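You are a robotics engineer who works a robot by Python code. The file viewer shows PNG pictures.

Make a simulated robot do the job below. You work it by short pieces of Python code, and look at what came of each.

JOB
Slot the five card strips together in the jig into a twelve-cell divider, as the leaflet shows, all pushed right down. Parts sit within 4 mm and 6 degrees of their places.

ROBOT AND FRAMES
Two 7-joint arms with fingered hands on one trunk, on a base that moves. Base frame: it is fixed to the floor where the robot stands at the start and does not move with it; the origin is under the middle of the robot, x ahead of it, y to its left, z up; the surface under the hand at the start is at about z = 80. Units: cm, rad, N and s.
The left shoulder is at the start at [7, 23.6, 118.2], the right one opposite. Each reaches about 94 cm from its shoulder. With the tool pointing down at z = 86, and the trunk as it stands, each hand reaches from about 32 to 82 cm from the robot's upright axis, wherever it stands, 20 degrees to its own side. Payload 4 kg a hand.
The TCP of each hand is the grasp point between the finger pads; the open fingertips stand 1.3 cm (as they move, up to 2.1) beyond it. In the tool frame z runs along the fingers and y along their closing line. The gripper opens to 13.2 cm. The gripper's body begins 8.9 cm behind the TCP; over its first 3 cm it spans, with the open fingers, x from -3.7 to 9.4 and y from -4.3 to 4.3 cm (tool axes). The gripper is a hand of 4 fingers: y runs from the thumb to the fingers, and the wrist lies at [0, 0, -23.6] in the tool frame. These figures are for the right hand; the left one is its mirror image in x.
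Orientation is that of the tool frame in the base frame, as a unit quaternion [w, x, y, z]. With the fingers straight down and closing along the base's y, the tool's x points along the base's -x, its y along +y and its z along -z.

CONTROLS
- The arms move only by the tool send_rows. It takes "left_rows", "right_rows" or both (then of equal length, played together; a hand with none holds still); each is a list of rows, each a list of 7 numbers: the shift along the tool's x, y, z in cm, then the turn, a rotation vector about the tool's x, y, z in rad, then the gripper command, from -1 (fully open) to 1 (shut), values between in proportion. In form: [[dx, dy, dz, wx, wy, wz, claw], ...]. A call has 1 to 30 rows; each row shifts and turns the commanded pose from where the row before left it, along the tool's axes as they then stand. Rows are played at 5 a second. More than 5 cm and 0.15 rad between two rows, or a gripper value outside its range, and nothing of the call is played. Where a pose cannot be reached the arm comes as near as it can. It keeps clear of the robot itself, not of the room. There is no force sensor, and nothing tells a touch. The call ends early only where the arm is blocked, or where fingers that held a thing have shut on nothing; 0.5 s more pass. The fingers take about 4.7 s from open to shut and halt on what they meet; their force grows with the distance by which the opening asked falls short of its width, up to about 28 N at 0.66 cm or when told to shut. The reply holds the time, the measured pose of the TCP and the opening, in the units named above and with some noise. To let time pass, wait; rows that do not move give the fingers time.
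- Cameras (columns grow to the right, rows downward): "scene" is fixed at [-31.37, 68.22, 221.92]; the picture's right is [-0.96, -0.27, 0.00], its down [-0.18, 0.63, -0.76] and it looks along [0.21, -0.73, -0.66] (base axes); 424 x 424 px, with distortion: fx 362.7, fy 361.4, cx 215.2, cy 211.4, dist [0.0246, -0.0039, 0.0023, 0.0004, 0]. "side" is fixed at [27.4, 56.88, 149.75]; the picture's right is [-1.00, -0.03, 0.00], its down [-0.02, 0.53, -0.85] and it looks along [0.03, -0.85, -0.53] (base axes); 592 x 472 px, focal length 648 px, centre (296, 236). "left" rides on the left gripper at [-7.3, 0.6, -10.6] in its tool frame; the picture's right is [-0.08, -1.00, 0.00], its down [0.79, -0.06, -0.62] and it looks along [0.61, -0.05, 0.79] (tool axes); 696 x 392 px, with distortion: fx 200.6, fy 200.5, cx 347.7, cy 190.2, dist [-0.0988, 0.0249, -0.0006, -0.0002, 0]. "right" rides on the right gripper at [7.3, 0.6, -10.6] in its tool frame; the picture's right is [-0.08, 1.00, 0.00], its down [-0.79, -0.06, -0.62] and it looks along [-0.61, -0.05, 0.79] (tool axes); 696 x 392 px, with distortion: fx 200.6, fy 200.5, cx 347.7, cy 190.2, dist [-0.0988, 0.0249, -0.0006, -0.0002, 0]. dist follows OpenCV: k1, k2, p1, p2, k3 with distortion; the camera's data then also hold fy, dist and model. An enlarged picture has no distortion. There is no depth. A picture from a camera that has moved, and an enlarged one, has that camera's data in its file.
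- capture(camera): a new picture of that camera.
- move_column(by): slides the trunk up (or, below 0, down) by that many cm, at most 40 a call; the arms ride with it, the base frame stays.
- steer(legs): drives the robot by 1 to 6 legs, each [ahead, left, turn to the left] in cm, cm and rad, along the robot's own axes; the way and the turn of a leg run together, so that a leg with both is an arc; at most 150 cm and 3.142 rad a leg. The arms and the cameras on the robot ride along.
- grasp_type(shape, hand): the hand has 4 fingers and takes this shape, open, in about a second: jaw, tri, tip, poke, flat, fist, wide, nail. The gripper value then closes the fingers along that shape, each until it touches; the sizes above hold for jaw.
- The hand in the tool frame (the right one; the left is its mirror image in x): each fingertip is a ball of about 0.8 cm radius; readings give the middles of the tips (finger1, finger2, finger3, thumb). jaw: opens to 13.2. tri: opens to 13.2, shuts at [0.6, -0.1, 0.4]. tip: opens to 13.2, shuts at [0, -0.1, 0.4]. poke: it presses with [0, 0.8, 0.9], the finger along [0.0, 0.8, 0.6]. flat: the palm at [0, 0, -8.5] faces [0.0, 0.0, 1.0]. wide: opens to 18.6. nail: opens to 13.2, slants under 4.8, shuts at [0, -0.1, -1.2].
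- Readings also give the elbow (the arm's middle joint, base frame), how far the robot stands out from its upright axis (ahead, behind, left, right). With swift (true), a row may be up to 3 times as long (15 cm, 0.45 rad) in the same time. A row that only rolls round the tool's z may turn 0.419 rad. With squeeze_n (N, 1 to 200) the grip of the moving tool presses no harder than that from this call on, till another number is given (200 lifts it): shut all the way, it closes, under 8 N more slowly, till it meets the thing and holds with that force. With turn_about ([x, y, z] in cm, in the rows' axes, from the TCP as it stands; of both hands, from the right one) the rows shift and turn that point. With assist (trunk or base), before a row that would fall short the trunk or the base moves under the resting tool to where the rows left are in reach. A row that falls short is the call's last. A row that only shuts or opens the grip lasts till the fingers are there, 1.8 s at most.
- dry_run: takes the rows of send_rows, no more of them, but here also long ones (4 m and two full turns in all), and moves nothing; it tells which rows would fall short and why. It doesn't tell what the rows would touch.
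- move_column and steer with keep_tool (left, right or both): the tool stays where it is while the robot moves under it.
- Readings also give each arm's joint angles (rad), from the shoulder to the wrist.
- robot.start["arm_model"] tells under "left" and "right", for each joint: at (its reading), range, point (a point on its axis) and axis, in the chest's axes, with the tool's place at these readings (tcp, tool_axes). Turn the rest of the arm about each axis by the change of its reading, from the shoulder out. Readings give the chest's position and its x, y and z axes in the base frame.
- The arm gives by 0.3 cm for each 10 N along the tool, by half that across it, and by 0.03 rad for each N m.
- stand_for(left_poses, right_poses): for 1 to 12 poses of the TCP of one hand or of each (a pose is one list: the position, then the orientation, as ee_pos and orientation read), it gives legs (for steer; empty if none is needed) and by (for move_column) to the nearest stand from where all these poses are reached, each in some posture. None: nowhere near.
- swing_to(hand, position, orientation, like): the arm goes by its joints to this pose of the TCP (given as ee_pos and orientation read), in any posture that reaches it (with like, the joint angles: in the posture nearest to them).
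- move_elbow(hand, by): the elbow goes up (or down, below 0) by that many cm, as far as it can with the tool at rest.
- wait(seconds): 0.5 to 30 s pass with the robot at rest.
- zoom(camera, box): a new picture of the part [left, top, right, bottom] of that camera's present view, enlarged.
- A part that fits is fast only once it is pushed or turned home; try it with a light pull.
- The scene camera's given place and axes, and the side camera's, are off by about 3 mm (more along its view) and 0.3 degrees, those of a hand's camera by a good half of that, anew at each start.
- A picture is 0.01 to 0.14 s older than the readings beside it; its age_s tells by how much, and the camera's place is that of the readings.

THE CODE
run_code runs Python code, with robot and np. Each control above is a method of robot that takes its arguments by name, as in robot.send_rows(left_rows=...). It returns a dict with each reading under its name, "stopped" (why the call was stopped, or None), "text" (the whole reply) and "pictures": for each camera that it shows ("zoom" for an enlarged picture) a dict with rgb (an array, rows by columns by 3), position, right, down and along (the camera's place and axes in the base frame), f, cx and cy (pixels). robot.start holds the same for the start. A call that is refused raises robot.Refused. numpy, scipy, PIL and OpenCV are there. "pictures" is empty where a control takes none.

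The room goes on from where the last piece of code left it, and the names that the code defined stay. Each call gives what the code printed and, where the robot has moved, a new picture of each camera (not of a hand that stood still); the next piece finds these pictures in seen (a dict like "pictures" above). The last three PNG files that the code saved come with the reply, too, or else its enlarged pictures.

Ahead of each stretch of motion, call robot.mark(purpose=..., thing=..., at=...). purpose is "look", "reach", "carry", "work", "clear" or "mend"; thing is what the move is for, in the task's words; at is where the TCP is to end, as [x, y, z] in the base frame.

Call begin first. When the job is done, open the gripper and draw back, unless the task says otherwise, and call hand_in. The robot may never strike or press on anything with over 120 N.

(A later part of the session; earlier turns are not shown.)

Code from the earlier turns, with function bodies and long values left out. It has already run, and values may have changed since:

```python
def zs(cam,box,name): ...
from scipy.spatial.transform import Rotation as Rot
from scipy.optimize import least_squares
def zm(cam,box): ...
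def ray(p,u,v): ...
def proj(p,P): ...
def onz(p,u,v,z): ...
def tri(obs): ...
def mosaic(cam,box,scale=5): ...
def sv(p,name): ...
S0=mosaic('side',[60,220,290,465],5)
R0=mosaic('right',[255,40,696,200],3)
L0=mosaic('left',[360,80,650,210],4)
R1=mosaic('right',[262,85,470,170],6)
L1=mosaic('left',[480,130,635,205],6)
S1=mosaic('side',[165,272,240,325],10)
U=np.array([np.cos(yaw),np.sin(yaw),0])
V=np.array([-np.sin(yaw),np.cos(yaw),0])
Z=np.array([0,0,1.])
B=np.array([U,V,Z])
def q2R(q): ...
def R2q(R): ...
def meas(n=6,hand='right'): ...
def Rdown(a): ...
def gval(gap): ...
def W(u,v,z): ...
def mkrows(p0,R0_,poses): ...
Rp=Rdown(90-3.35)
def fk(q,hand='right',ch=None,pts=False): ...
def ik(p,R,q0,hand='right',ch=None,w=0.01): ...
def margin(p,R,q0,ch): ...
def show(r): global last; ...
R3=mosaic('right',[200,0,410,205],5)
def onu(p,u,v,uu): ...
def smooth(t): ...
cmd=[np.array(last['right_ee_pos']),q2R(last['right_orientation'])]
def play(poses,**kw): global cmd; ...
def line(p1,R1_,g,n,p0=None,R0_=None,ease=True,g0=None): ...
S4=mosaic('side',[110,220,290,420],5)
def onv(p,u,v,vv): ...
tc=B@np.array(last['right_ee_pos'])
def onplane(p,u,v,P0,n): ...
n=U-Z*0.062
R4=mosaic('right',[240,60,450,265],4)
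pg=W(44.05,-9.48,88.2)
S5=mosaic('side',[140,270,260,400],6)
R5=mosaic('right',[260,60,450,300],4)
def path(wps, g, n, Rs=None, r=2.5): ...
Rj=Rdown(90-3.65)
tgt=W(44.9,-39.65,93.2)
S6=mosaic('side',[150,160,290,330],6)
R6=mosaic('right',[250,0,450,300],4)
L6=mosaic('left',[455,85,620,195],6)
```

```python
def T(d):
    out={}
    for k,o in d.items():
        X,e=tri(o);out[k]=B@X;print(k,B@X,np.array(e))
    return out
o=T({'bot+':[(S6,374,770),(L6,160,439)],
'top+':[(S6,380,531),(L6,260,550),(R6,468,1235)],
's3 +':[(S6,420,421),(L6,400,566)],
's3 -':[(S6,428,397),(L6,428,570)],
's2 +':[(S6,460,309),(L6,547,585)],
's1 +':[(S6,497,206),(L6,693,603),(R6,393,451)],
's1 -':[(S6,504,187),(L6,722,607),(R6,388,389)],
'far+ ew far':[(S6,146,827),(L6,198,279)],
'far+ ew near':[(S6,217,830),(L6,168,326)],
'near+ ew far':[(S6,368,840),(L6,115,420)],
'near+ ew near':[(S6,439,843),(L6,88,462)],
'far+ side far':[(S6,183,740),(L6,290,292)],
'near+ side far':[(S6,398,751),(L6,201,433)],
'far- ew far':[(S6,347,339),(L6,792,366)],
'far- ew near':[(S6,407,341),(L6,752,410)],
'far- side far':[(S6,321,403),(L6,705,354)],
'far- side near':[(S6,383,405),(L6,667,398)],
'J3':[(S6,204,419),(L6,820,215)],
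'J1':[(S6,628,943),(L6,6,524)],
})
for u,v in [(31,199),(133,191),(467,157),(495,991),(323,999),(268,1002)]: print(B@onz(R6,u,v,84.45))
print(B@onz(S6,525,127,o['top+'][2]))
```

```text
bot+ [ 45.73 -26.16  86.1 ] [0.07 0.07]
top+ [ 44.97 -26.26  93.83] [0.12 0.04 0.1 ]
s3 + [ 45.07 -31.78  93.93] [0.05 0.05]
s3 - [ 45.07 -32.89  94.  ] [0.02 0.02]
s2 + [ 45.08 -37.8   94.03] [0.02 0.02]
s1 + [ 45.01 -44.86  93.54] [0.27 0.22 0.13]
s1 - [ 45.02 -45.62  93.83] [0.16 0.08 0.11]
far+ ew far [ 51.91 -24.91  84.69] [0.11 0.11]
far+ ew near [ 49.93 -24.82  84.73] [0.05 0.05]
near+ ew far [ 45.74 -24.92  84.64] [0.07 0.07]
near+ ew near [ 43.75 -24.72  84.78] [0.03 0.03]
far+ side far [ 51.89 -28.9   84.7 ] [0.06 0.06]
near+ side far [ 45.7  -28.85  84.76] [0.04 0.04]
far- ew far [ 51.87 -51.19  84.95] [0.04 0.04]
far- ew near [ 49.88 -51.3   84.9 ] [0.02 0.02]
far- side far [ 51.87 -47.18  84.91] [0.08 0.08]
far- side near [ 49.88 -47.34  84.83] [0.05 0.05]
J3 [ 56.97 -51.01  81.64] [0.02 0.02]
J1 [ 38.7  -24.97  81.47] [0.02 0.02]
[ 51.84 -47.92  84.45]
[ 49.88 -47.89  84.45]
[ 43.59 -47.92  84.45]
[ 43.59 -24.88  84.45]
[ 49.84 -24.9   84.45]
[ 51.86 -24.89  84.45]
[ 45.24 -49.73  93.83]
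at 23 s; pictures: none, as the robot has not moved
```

```python
def corr(p,c):
    A=np.array([p['right'],p['down'],p['along']]).T
    A2=A@Rot.from_rotvec(np.radians(c[3:6])).as_matrix()
    q=dict(p);q['position']=p['position']+A@c[:3];q['right'],q['down'],q['along']=A2.T
    return q
# jig point names: (kind, lane(+1 far/-1 near), end(+1/-1), side(+1 far/-1 near))
def jl(k,d):
    hp,w,Le,Li,h,sx,sy,sz=d
    if k[0]=='s': return np.array([k[1]*sx,k[2]*sy,sz])
    return np.array([k[1]*hp+k[3]*w,k[2]*(Le if k[0][0]=='e' else Li),0 if k[0].endswith('b') else h])
J1,J2,J3,J4=('s',-1,1),('s',1,1),('s',1,-1),('s',-1,-1)
obs=[]
def add(g,p,L):
    for k,u,v in L: obs.append((g,p,k,u,v))
add('S',S0,[(J1,973,486),(J2,433,454),(J3,620,48)])
add('S',S1,[(('e',1,1,1),91,261),(('e',1,1,-1),209,266),(('i',1,1,1),153,111),(('i',1,1,-1),266,118),(('eb',1,1,1),110,419),(('eb',1,1,-1),226,427),(('e',-1,1,-1),580,286),(('e',-1,1,1),461,281),(('i',-1,1,1),511,131),(('i',-1,1,-1),626,137)])
add('S',S6,[(('e',1,-1,1),347,339),(('e',1,-1,-1),407,341),(('i',1,-1,1),321,403),(('i',1,-1,-1),383,405),(J3,204,419),(J1,628,943),(J4,743,446),(('e',-1,-1,-1),591,350),(('i',-1,-1,1),510,412),(('i',-1,-1,-1),571,415),(('ib',-1,-1,-1),574,501),(('ib',1,-1,1),329,490)])
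add('R0',R0,[(J1,636,95),(J2,543,434),(J3,138,441),(J4,66,107)])
add('R0',R1,[(('e',1,1,1),1119,454),(('e',1,1,-1),1139,387),(('i',1,1,1),969,456),(('i',1,1,-1),983,390),(('eb',1,1,-1),1094,337),(('e',-1,1,-1),1216,141),(('e',-1,1,1),1191,226),(('i',-1,1,1),1019,230),(('i',-1,1,-1),1037,146),(('e',1,-1,1),148,469),(('e',1,-1,-1),134,405),(('i',1,-1,1),298,467),(('i',1,-1,-1),290,402),(('e',-1,-1,1),93,247),(('e',-1,-1,-1),76,163),(('i',-1,-1,1),262,244),(('i',-1,-1,-1),250,160),(('ib',-1,-1,-1),274,124)])
add('L0',L0,[(J2,722,176),(J3,1217,253),(J4,892,536)])
add('L0',L1,[(('e',1,1,1),281,133),(('e',1,1,-1),238,191),(('i',1,1,1),401,150),(('i',1,1,-1),357,206),(('eb',1,1,1),206,89),(('eb',1,1,-1),169,143),(('e',-1,1,-1),117,347),(('e',-1,1,1),153,299),(('i',-1,1,1),264,313),(('i',-1,1,-1),227,360),(('e',1,-1,1),1029,237),(('e',1,-1,-1),968,288),(('i',1,-1,1),921,222),(('i',1,-1,-1),861,274),(('e',-1,-1,1),844,385),(('e',-1,-1,-1),793,429),(('i',-1,-1,1),743,374),(('i',-1,-1,-1),693,417),(('ib',-1,-1,-1),606,362)])
add('L6',L6,[(('e',1,1,1),198,279),(('e',1,1,-1),168,326),(('e',-1,1,1),115,420),(('e',-1,1,-1),88,462),(('i',1,1,1),290,292),(('i',-1,1,1),201,433),(('e',1,-1,1),792,366),(('e',1,-1,-1),752,410),(('i',1,-1,1),705,354),(('i',1,-1,-1),667,398),(J3,820,215),(J1,6,524),(J2,228,121)])
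add('R6',R6,[(('i',1,-1,1),31,199),(('i',1,-1,-1),133,191),(('i',-1,-1,-1),467,157),(('e',-1,1,-1),495,991),(('e',1,1,-1),323,999),(('e',1,1,1),268,1002),(('ib',1,-1,-1),177,191)])
free={'A+':[('S',S0,74,952),('L0',L0,124,138),('R0',R0,1131,495),('R3',R3,456,1108)],
'A-':[('S',S0,376,357),('L0',L0,755,229),('R3',R3,28,48)],
'B+':[('S',S0,280,870),('L0',L0,171,262),('R0',R0,1137,430),('R3',R3,559,1024)],
'B-':[('S',S0,478,425),('L0',L0,610,321),('R3',R3,329,250)],
'C+':[('S',S0,440,883),('L0',L0,141,357),('R0',R0,1215,350),('R3',R3,696,1015)],
'C-':[('S',S0,613,432),('L0',L0,548,408),('R0',R0,803,358),('R3',R3,544,227)],
'D+':[('S',S0,571,987),('L0',L0,48,431),('R0',R0,1384,254),('R3',R3,840,1085)],
'E+':[('S',S0,764,905),('L0',L0,93,509),('R3',R3,971,997)],
'E-':[('S',S0,887,449),('R0',R0,915,151),('R3',R3,989,181)],
'K3':[('S',S0,737,1056),('R0',R0,1108,156),('R3',R3,899,827),('R6',R6,538,1218)],
'K4':[('R0',R0,807,160),('R3',R3,882,302),('R6',R6,542,1059)]}
G=['S','L0','L6','R0','R3','R6','RM']
FK=list(free)
def unpack(x):
    c={g:x[12+6*i:18+6*i] for i,g in enumerate(G)}
    return x[:4],x[4:12],c,x[12+6*len(G):].reshape(-1,3)
def jw(l,jp): return jp[:3]+Rot.from_euler('z',jp[3],degrees=True).apply(l)
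def res(x):
    jp,d,c,F=unpack(x);r=[]
    cc=lambda g:c[g]+(c['RM'] if g[0]=='R' else 0)
    for g,p,k,u,v in obs: r+=list(proj(corr(p,cc(g)),jw(jl(k,d),jp))[0]-[u,v])
    for i,k in enumerate(FK):
        for g,p,u,v in free[k]: r+=list((proj(corr(p,cc(g)),F[i])[0]-[u,v])/1.3)
    for g in G: r+=list(c[g]/(np.array([.05]*3+[.1]*3) if g in('R0','R3','R6') else 0.3 if g=='S' else 0.2))
    return np.array(r)
x0=np.r_[W(47.8,-38.55,81.05),-3.6,3.1,1,13.6,9.4,3.4,9.25,13.3,.1,np.zeros(6*len(G)),np.ravel([tri([o[1:] for o in free[k]])[0] for k in FK])]
s=least_squares(res,x0)
JP,JD,CC,F=unpack(s.x)
print('rms',np.sqrt(np.mean(s.fun**2)),np.abs(s.fun).max());print(JP,B@JP[:3],JD)
for g in G: print(g,CC[g])
for k,f in zip(FK,F): print(k,B@f)
RJ=Rot.from_euler('z',JP[3],degrees=True)
def toJ(P): return RJ.inv().apply(np.array(P)-JP[:3])
def frJ(*l): return JP[:3]+RJ.apply(np.array(l,float))
cS=lambda p:corr(p,CC['S']);cR=lambda p:corr(p,CC['RM'])
def fitstrip(ob,x0):
    # ob: (picture, local point (thick, along, up from bottom), u, v); pose in jig frame: xyz + rotvec deg (applied after base yaw x0[6])
    Rb=Rot.from_euler('z',x0[6],degrees=True)
    def f(x):
        R=Rot.from_rotvec(np.radians(x[3:]))*Rb
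        return np.r_[np.ravel([proj(p,frJ(*(x[:3]+R.apply(l))))[0]-[u,v] for p,l,u,v in ob]),0.01*(x-x0[:6])]
    s=least_squares(f,np.array(x0[:6],float));print('strip pose',s.x,'res',s.fun[:-6]);return s.x
s6,l6,r6=cS(S6),corr(L6,CC['L6']),corr(R6,CC['RM']+CC['R6'])
x=fitstrip([(s6,(0,12.45,0),374,770),(l6,(0,12.45,0),160,439),(s6,(0,12.45,8),380,531),(l6,(0,12.45,8),260,550),(r6,(0,12.45,8),468,1235),(s6,(0,6.82,8),420,421),(l6,(0,6.82,8),400,566),(s6,(0,5.62,8),428,397),(l6,(0,5.62,8),428,570),(s6,(0,-5.62,8),497,206),(s6,(0,-6.82,8),504,187),(r6,(0,-6.82,8),388,389),(r6,(0,-5.62,8),393,451),(r6,(0,-0.6,8),431,839),(l6,(0,-6.82,8),722,608)],[-3.1,0,5,0,0,0,0])
print(toJ(last['right_ee_pos']))
```

```text
rms 0.6697008119806578 2.7773939674993926
[ 45.39 -41.33  81.25  -3.53] [ 47.73 -38.6   81.25] [ 3.11  0.99 13.51  9.34  3.36  9.23 13.24  0.06]
S [-0.1  -0.07 -0.17  0.04  0.17  0.11]
L0 [0.02 0.05 0.02 0.06 0.12 0.12]
L6 [-0.16 -0.06 -0.03 -0.05  0.21  0.12]
R0 [-0.    0.    0.    0.02  0.01 -0.02]
R3 [ 0.02 -0.03 -0.    0.02  0.05  0.  ]
R6 [-0.02  0.03 -0.   -0.07 -0.06  0.04]
RM [-0.01 -0.12 -0.01 -0.1  -0.01  0.1 ]
A+ [56.7   3.97 88.82]
A- [ 56.67 -20.9   88.75]
B+ [52.48  0.85 88.83]
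B- [ 52.45 -17.77  88.79]
C+ [48.26  0.88 88.8 ]
C- [ 48.25 -17.77  88.78]
D+ [44.07  4.   88.81]
E+ [39.88  0.88 88.8 ]
E- [ 39.84 -17.75  88.76]
K3 [41.55 -1.03 80.93]
K4 [ 41.48 -15.84  80.89]
strip pose [-2.07 -0.48  4.6   0.15 -5.12  0.23] res [  1.06  -0.18   1.57  -0.74   1.36  -2.64   5.38   0.55   0.19  -4.25   1.18  -2.     2.15   1.3    1.22  -0.07   2.93   0.83   0.8    2.6    0.47
   3.27  -2.39 -19.19   3.77  35.19  -1.73 -14.    -0.07  -1.54]
[-2.84 -1.23 12.05]
at 23 s; pictures: none, as the robot has not moved
```

```python
x=fitstrip([(s6,(0,12.44,0),374,770),(l6,(0,12.44,0),160,439),(s6,(0,12.44,8),380,531),(l6,(0,12.44,8),260,550),(r6,(0,12.44,8),468,1235),(s6,(0,6.82,8),420,421),(l6,(0,6.82,8),400,566),(s6,(0,5.62,8),428,397),(l6,(0,5.62,8),428,570),(s6,(0,-5.62,8),497,206),(s6,(0,-6.82,8),504,187),(r6,(0,-6.82,8),388,389),(r6,(0,-5.62,8),401,503),(r6,(0,-0.6,8),431,839),(l6,(0,-6.82,8),722,608)],[-3.1,0,5,0,0,0,0])
print(toJ(last['right_ee_pos']),toJ(cmd[0]))
```

```text
strip pose [-2.09 -0.39  4.72 -0.35 -5.07  0.14] res [ 0.37  1.1   0.04 -0.86 -0.18 -0.11  2.14  0.07  0.07 -0.84 -0.06 -0.98 -0.52  1.7   0.06  0.6   0.46  1.42  0.32  0.2   0.07  0.56  0.73  0.04
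 -1.45  1.23 -0.13 -1.08 -0.08  1.08]
[-2.84 -1.23 12.05] [-2.83 -1.06 11.95]
at 23 s; pictures: none, as the robot has not moved
```

```python
def aim(x,target,rot=(0,0,0)):
    # hand pose (commanded) that takes the strip from fitted pose x to target
    dR=RJ*Rot.from_rotvec(np.radians(rot))*Rot.from_rotvec(np.radians(x[3:6])).inv()*RJ.inv()
    return frJ(*target)+dR.apply(cmd[0]-frJ(*x[:3])),dR*cmd[1]
x[1]=-0.33;x[3]=-0.25
p1,R1h=aim(x,(-3.11,0,3.9));p2,_=aim(x,(-3.11,0,2.0))
r=play(line(p1,R1h,1.0,5)+line(p2,R1h,1.0,6,p1,R1h))
def look(right=True,sb=[150,160,290,330]):
    global Sx,Rx,Lx
    Sx=cS(mosaic('side',sb,6));sv(Sx,'a.png')
    Rx=cR(mosaic('right',[230,0,470,300],4));sv(Rx,'b.png')
    Lx=corr(mosaic('left',[455,85,620,195],6),CC['L6']);sv(Lx,'c.png')
look()
```

```text
t 25.4 stopped None pos [42.18, -42.05, 90.51] uvz [ 44.57 -39.51  90.51] rot(deg) [ 5.11 -0.1  86.75] gap 0.01
 tips [[2.4, 0.71, 0.46], [-0.02, 0.6, 0.47], [-2.29, 0.69, 0.44], [-0.06, -0.93, 0.34]] q [1.803, 1.187, -2.211, 1.859, -1.204, 0.021, -0.876] chest [0.41, -0.19, 132.35] [-0.3, -0.02, 0.006]
 err uvz [ 0.04 -0.16 -0.  ] rot [-0.13  0.05  0.56]
at 25 s; pictures: scene, right, side, a.png, b.png, c.png
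```

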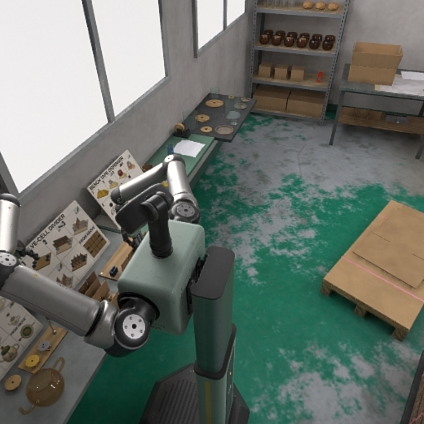

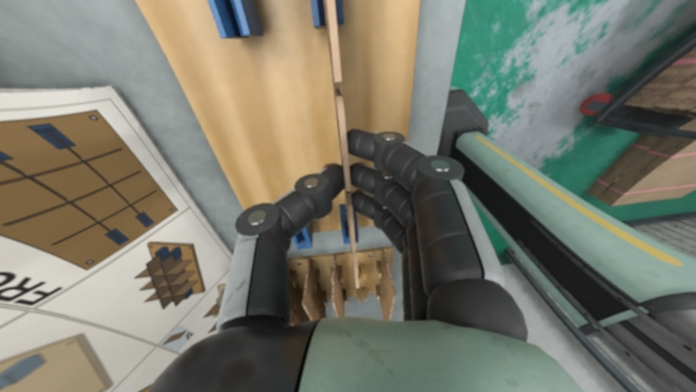

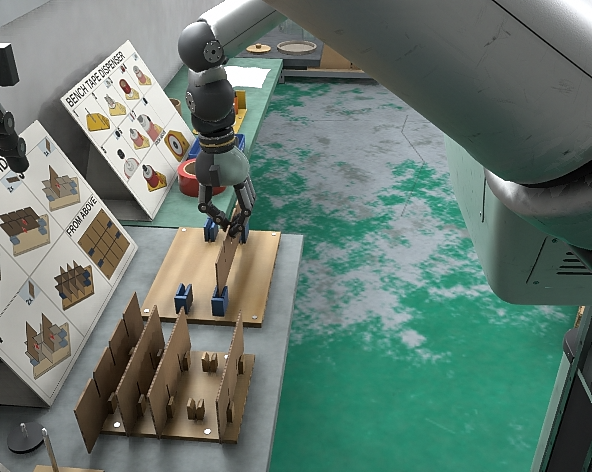

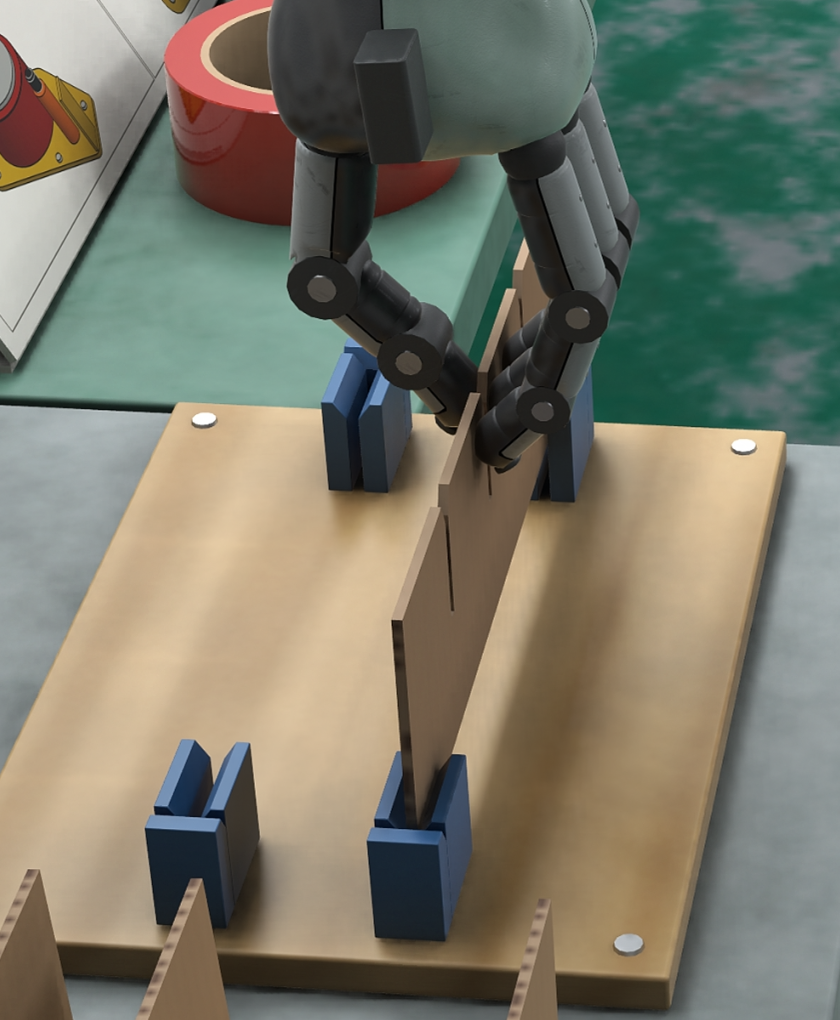

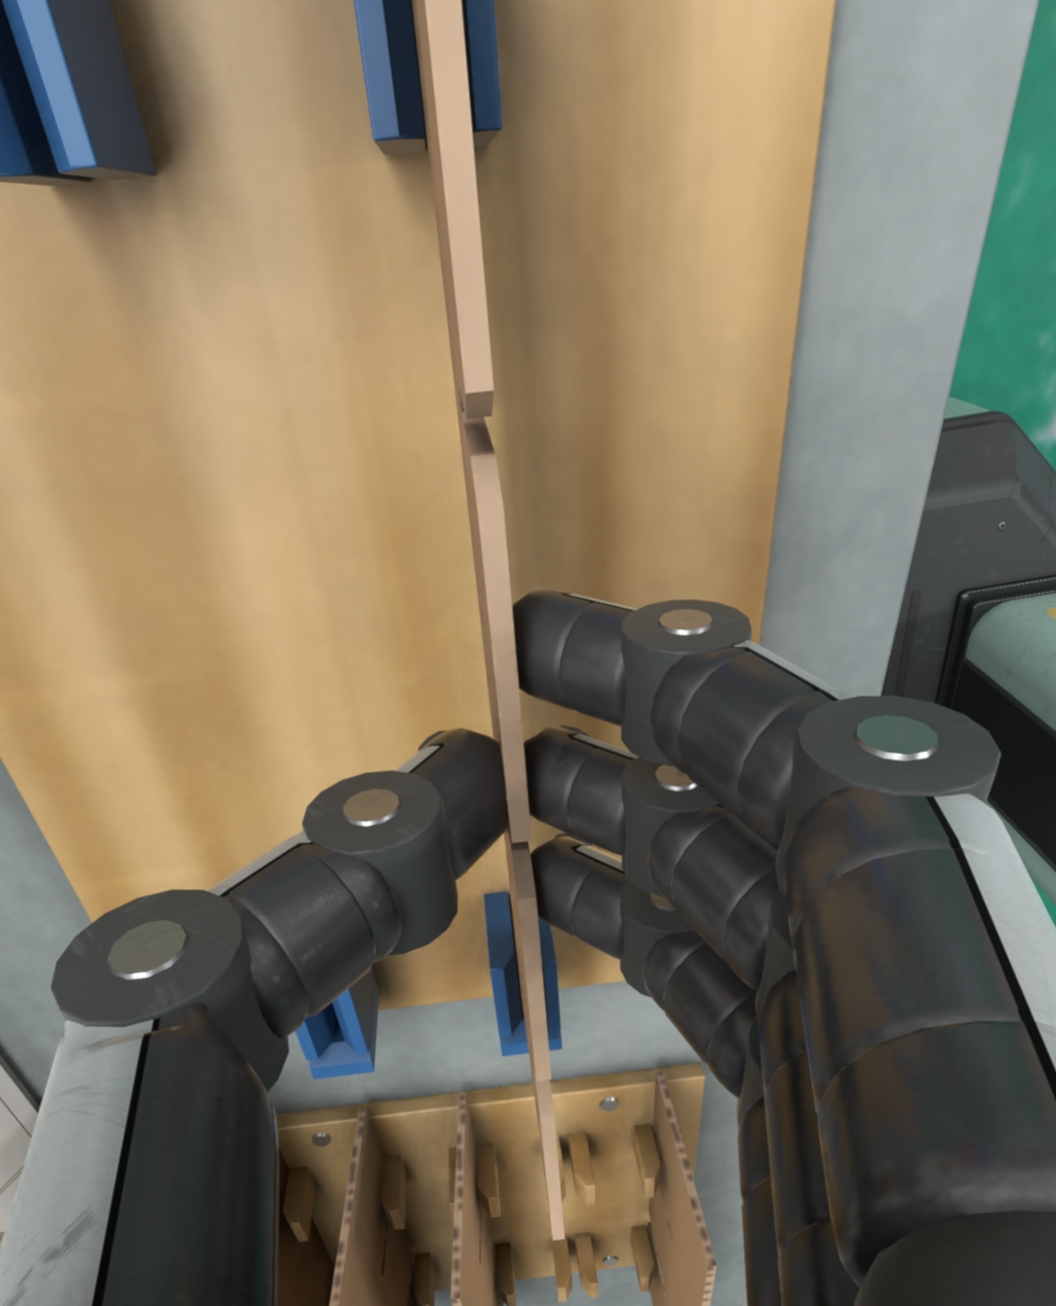

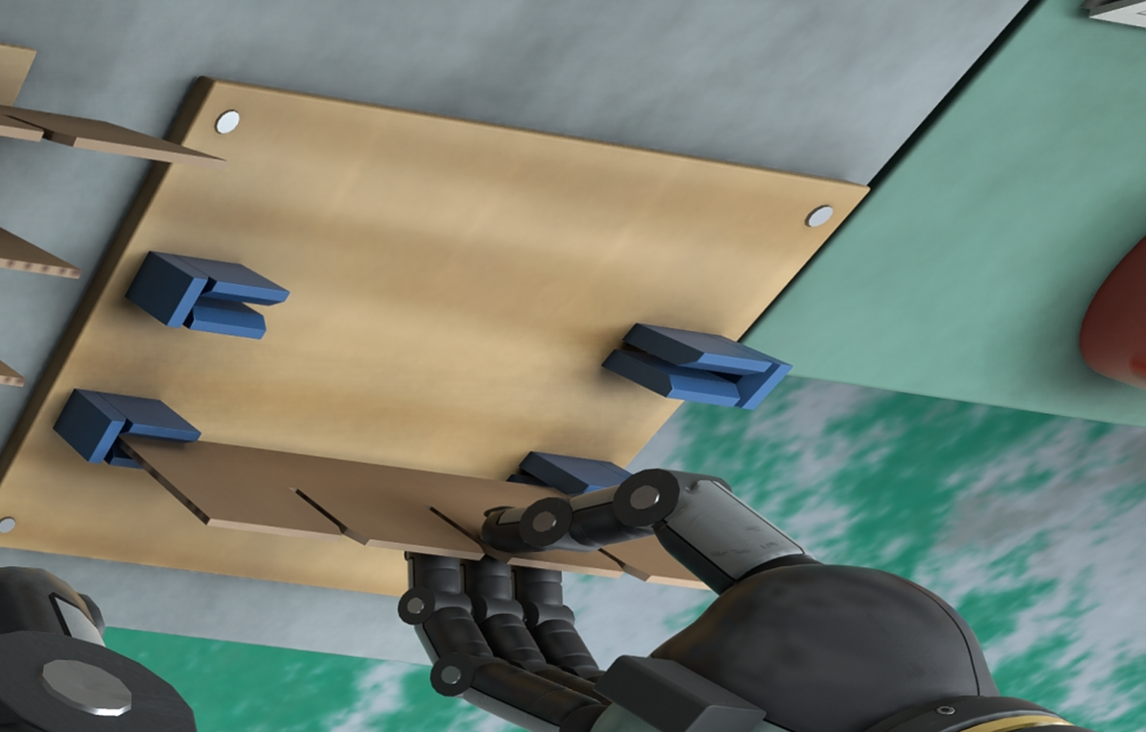

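```python
x=fitstrip([(Sx,(0,12.44,8),397,620),(Lx,(0,12.44,8),208,522),(Rx,(0,12.44,8),559,1239),(Sx,(0,6.82,8),435,509),(Lx,(0,6.82,8),341,536),(Sx,(0,5.62,8),443,484),(Lx,(0,5.62,8),367,541),(Sx,(0,-5.62,8),511,289),(Sx,(0,-6.82,8),518,269),(Rx,(0,-6.82,8),479,392),(Lx,(0,-6.82,8),646,578)],[-3.1,0,2,0,0,0,0])
pd=cmd[0]-Z*2.1
robot.mark(purpose='work',thing='first long card strip',at=[float(v) for v in pd])
r=play(line(pd,cmd[1],1.0,7))
look()
```

```text
strip pose [-3.11  0.09  2.08 -0.08 -0.03  0.15] res [-2.28  0.48 -0.02  0.22  1.23 -1.02 -1.16 -1.51 -1.78  2.93 -1.24  0.63 -0.09  1.46 -1.64  0.39 -2.06  1.37  1.3  -0.66  1.37  0.15]
t 27.1 stopped None pos [42.12, -41.97, 88.46] uvz [ 44.5  -39.44  88.46] rot(deg) [ 5.11 -0.1  86.75] gap 0.01
 tips [[2.4, 0.71, 0.46], [-0.02, 0.6, 0.47], [-2.29, 0.69, 0.44], [-0.06, -0.93, 0.34]] q [1.751, 1.169, -2.218, 1.831, -1.154, 0.002, -0.887] chest [0.42, -0.19, 132.36] [-0.3, -0.02, 0.006]
 err uvz [-0.02 -0.09  0.05] rot [-0.13  0.05  0.56]
at 27 s; pictures: scene, right, side, a.png, b.png, c.png
```

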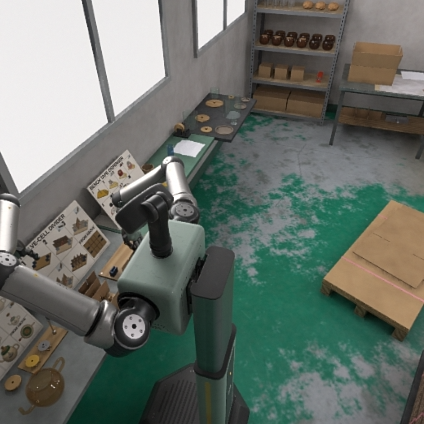

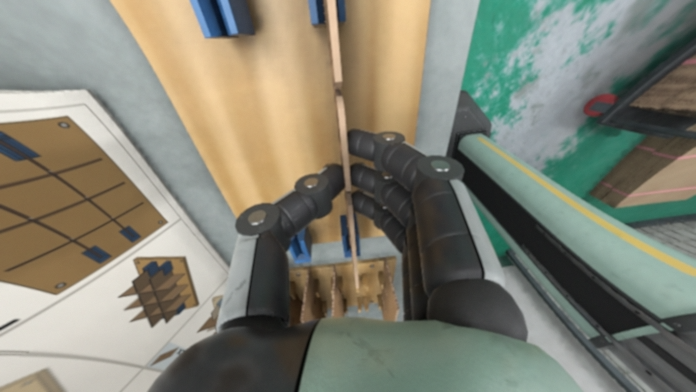

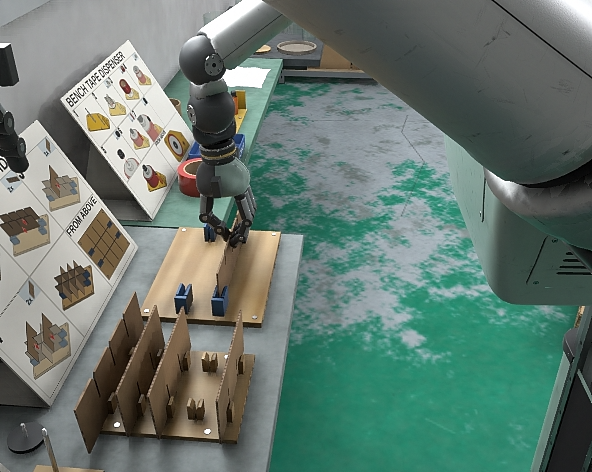

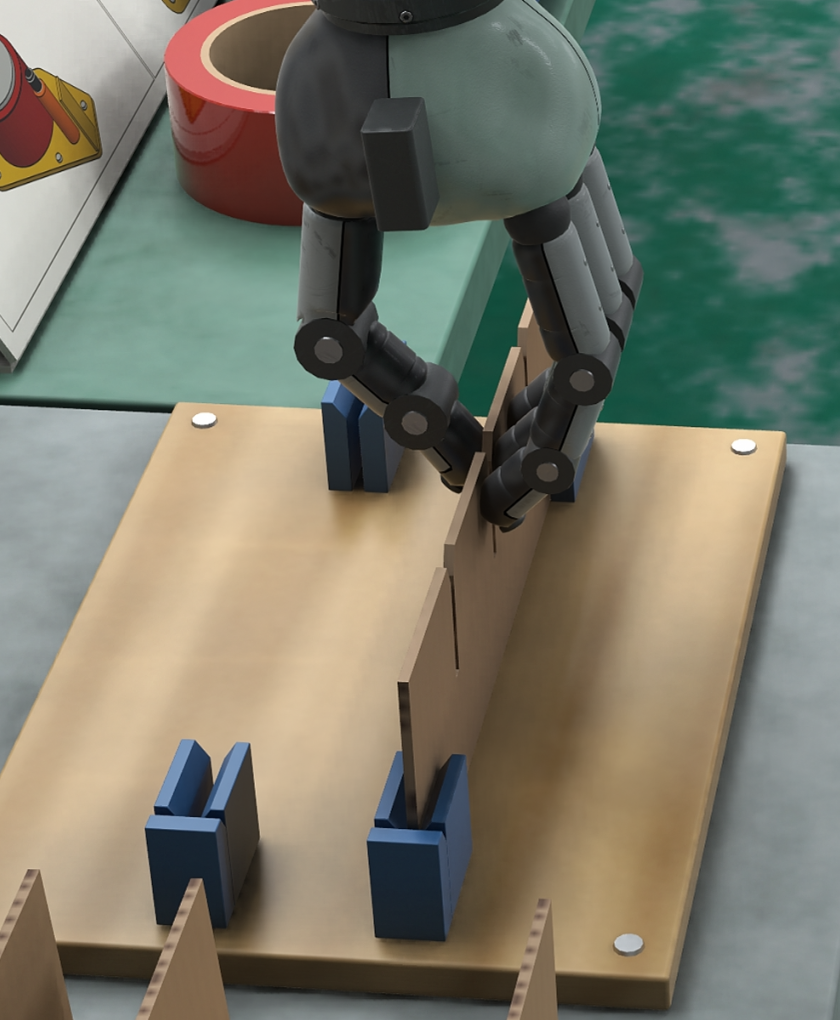

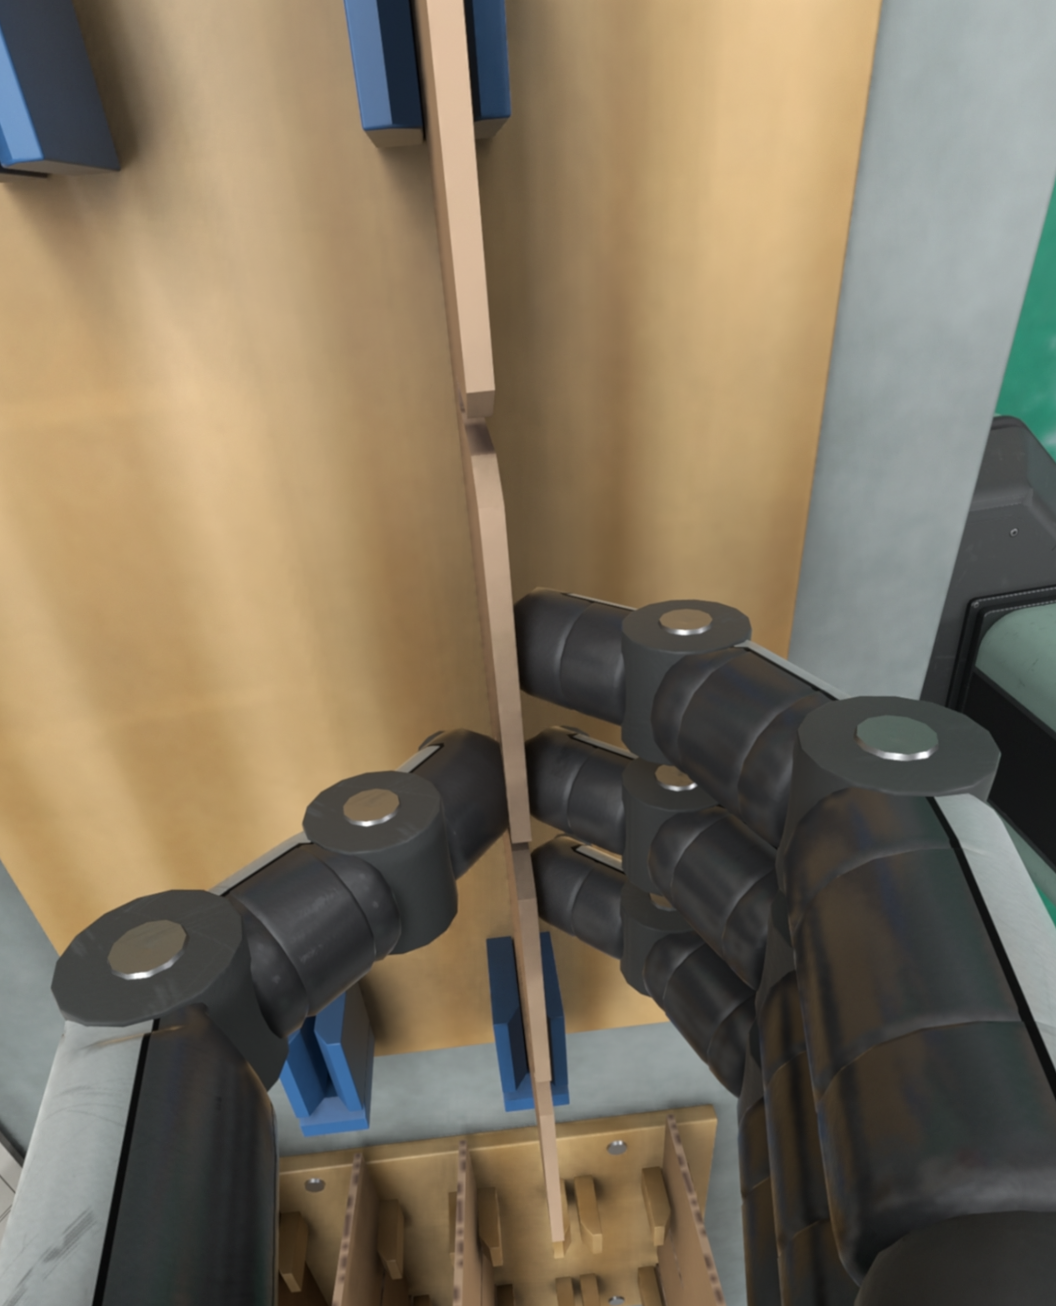

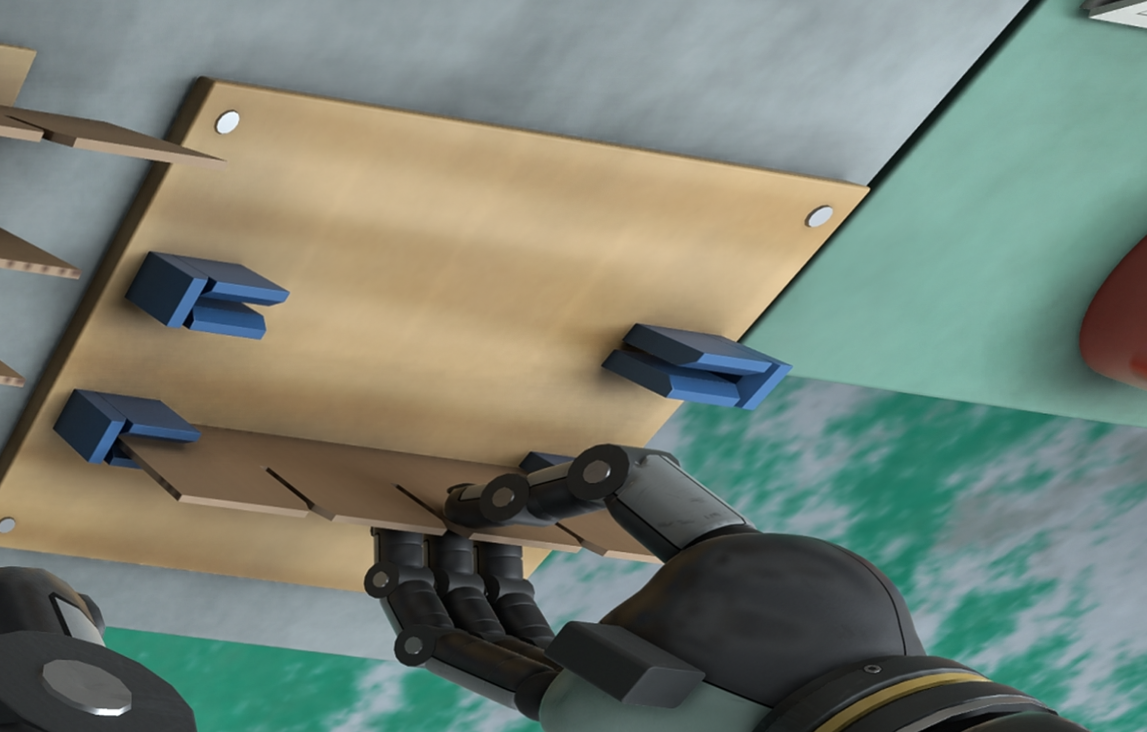

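```python
x=fitstrip([(Sx,(0,12.44,8),403,682),(Lx,(0,12.44,8),180,498),(Rx,(0,12.44,8),558,1240),(Sx,(0,6.82,8),441,568),(Lx,(0,6.82,8),306,513),(Sx,(0,5.62,8),449,545),(Lx,(0,5.62,8),332,517),(Sx,(0,-5.62,8),516,347),(Sx,(0,-6.82,8),523,326),(Rx,(0,-6.82,8),481,392),(Lx,(0,-6.82,8),605,553)],[-3.1,0,0,0,0,0,0])
if abs(x[2])<0.2:
    pd=cmd[0]-Z*0.2
    r=play(line(pd,cmd[1],1.0,2))
    seatD=(cmd[0].copy(),cmd[1])
    robot.mark(purpose='clear',thing='first long card strip',at=[float(v) for v in pd+Z*5])
    r=play([(pd,cmd[1],gval(2.0))])
    pA=W(56.62,-9.48,90.8)
    robot.mark(purpose='reach',thing='second long card strip',at=[float(v) for v in W(56.62,-9.48,88.2)])
    r=play(path([pd+Z*5.5,pA+Z*3,pA],gval(2.0),22,(Rp,0.25,0.8),r=2.5))
    Sx=cS(mosaic('side',[60,200,290,420],5));sv(Sx,'a.png')
    Rx=cR(mosaic('right',[260,0,450,280],4));sv(Rx,'b.png')
```

```text
strip pose [-3.22 -0.01 -0.   -0.15 -0.01 -0.04] res [-0.33  1.01 -0.24  0.08 -1.37  0.03  0.64  0.34  0.61  1.91  0.53  0.12  1.38  1.47  1.   -0.35  0.58  1.3  -1.17  0.27 -0.31  1.47]
t 27.8 stopped None pos [42.24, -41.85, 88.55] uvz [ 44.61 -39.31  88.55] rot(deg) [ 5.03 -0.02 86.75] gap 0.01
 tips [[2.4, 0.71, 0.46], [-0.02, 0.6, 0.47], [-2.29, 0.69, 0.44], [-0.06, -0.93, 0.34]] q [1.731, 1.173, -2.185, 1.829, -1.168, -0.003, -0.888] chest [0.41, -0.3, 132.12] [-0.3, -0.02, 0.006]
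 err uvz [0.09 0.04 0.34] rot [-0.21 -0.04  0.56]
t 29.2 stopped None pos [42.21, -41.86, 88.26] uvz [ 44.58 -39.32  88.26] rot(deg) [ 5.11 -0.1  86.75] gap 1.95
 tips [[2.3, 1.77, 0.48], [0.0, 1.74, 0.54], [-2.25, 1.77, 0.57], [-0.06, -1.91, 0.32]] q [1.728, 1.173, -2.187, 1.829, -1.164, -0.005, -0.888] chest [0.62, -0.15, 132.11] [-0.3, -0.02, 0.006]
 err uvz [0.06 0.03 0.05] rot [-0.13  0.05  0.56]
t 33.9 stopped None pos [55.76, -12.69, 90.87] uvz [56.41 -9.41 90.87] rot(deg) [ 0.49 -0.15 86.92] gap 1.97
 tips [[2.3, 1.77, 0.48], [0.0, 1.74, 0.54], [-2.25, 1.77, 0.57], [-0.05, -2.0, 0.3]] q [1.623, 0.393, -1.976, 1.511, -1.19, 0.075, -0.396] chest [0.68, -0.04, 132.13] [-0.3, -0.02, 0.006]
 err uvz [-0.21  0.07  0.07] rot [0.15 0.49 0.27]
at 34 s; pictures: scene, right, side, a.png, b.png
```

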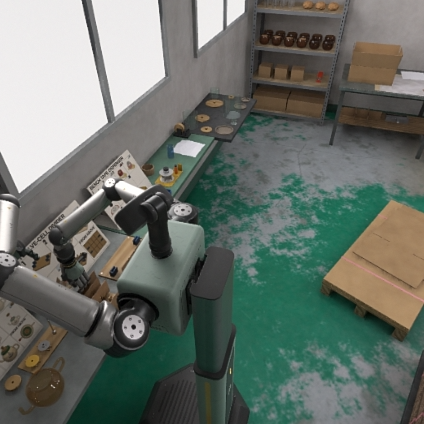

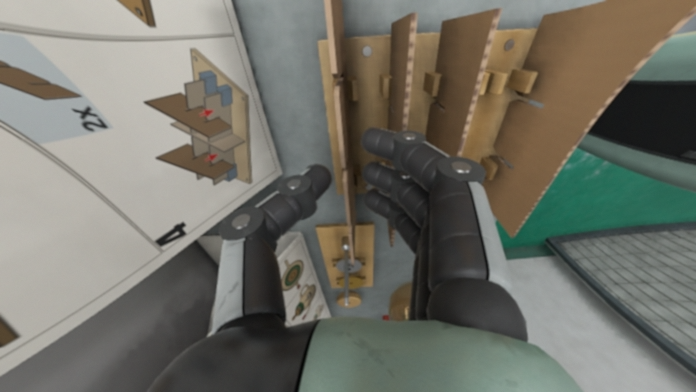

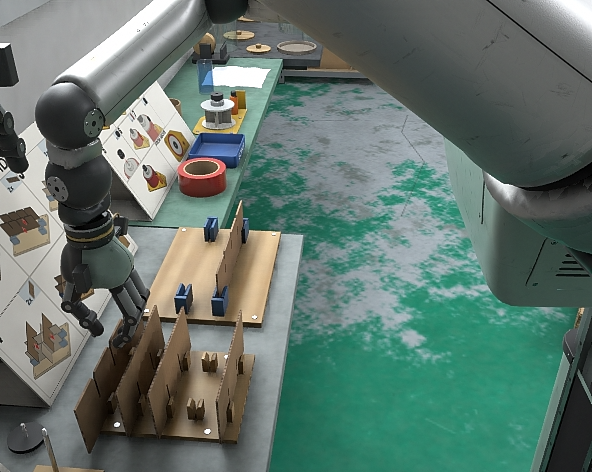

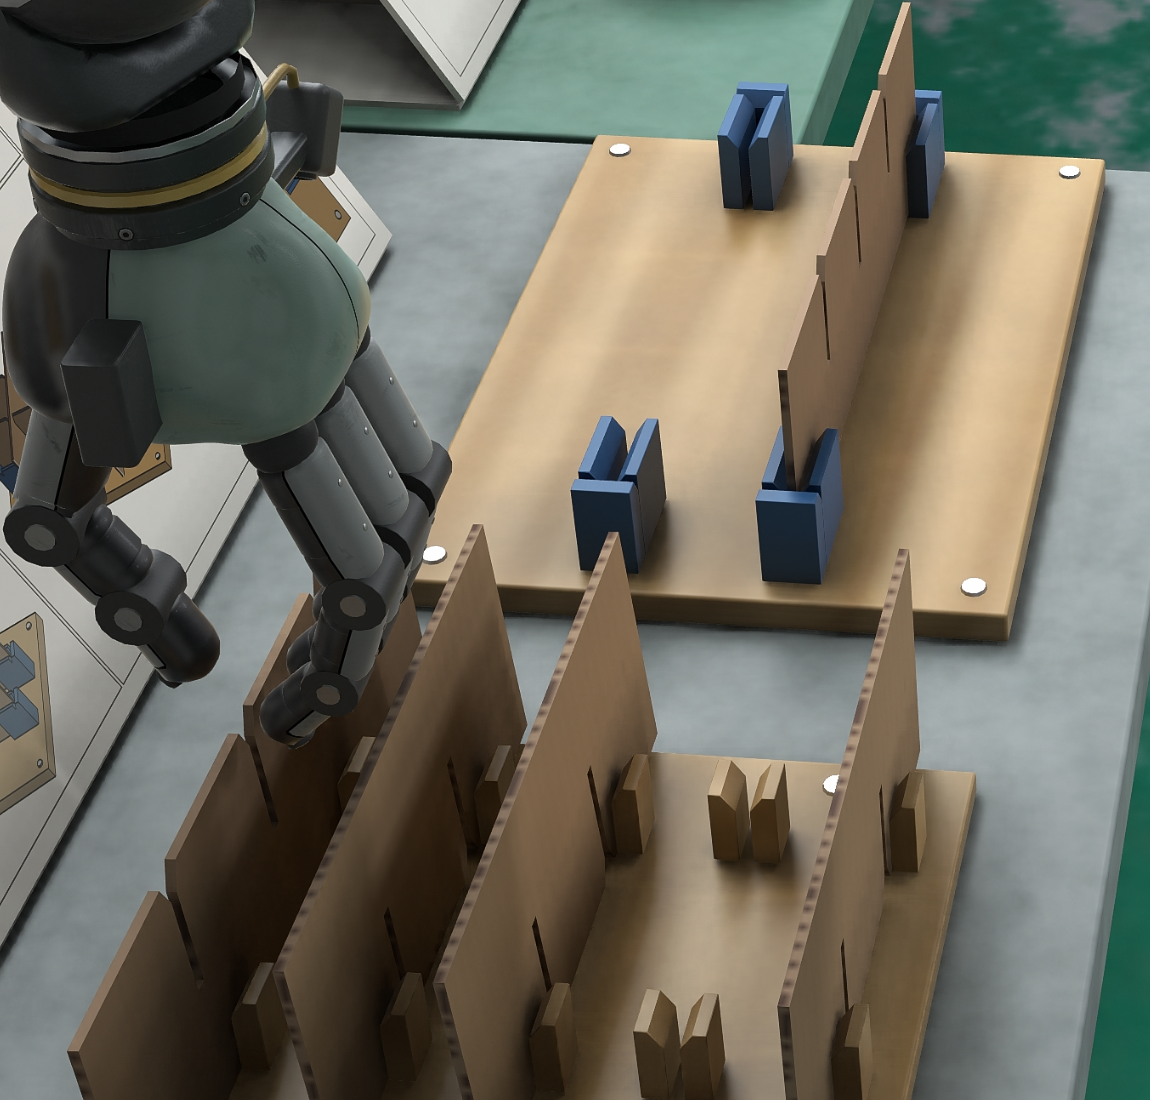

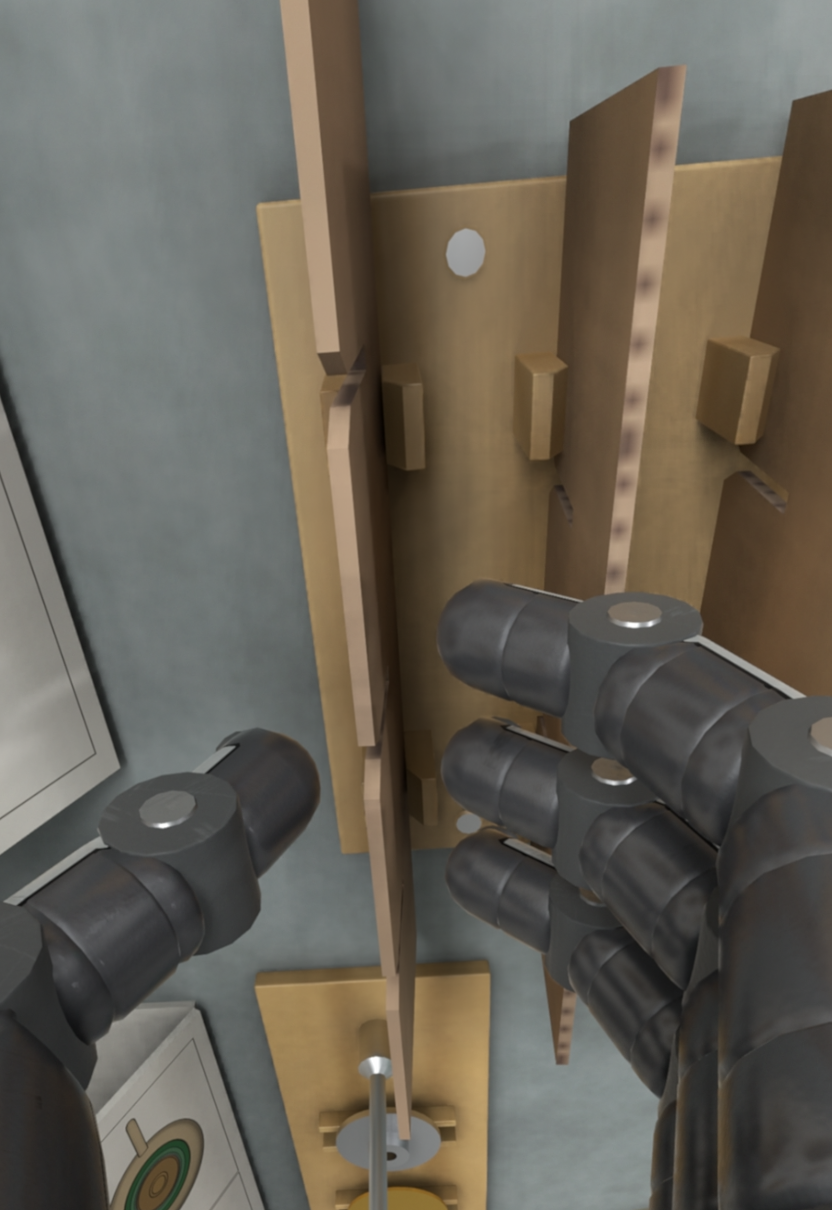

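```python
pg=W(56.85,-9.48,88.2)
r=play(line(pg,Rp,gval(1.5),5)+[(pg,Rp,1.0)]*2)
Ja=RJ.apply([1,0,0]);Jb=RJ.apply([0,1,0])
tgt=seatD[0]+Ja*6.25+Z*4.6
robot.mark(purpose='carry',thing='second long card strip',at=[float(v) for v in seatD[0]+Ja*6.25])
r=play(path([W(56.85,-9.48,95.2),W(56.6,-33.5,95.2),tgt+Z*2.2,tgt],1.0,28,(seatD[1],0.3,0.8),r=[2.0,3.0,1.5]))
look(sb=[135,160,275,330])
```

```text
t 36.7 stopped None pos [56.07, -12.68, 88.2] uvz [56.72 -9.38 88.2 ] rot(deg) [ 0.49  0.01 86.84] gap 0.04
 tips [[2.33, 0.81, 0.52], [0.06, 0.84, 0.52], [-2.28, 0.75, 0.52], [0.03, -0.85, 0.37]] q [1.578, 0.374, -1.993, 1.457, -1.155, 0.056, -0.424] chest [0.67, -0.03, 132.13] [-0.3, -0.02, 0.006]
 err uvz [-0.13  0.1   0.  ] rot [-0.01  0.49  0.19]
t 42.6 stopped None pos [48.61, -42.26, 92.68] uvz [ 51.   -39.35  92.68] rot(deg) [ 5.12 -0.25 86.42] gap 0.05
 tips [[2.33, 0.81, 0.52], [0.06, 0.84, 0.52], [-2.28, 0.75, 0.52], [0.03, -0.85, 0.37]] q [1.794, 1.049, -2.157, 1.646, -1.239, 0.134, -0.935] chest [0.4, -0.31, 132.37] [-0.3, -0.02, 0.006]
 err uvz [ 0.22  0.02 -0.13] rot [0.01 0.05 0.22]
at 43 s; pictures: scene, right, side, a.png, b.png, c.png
```

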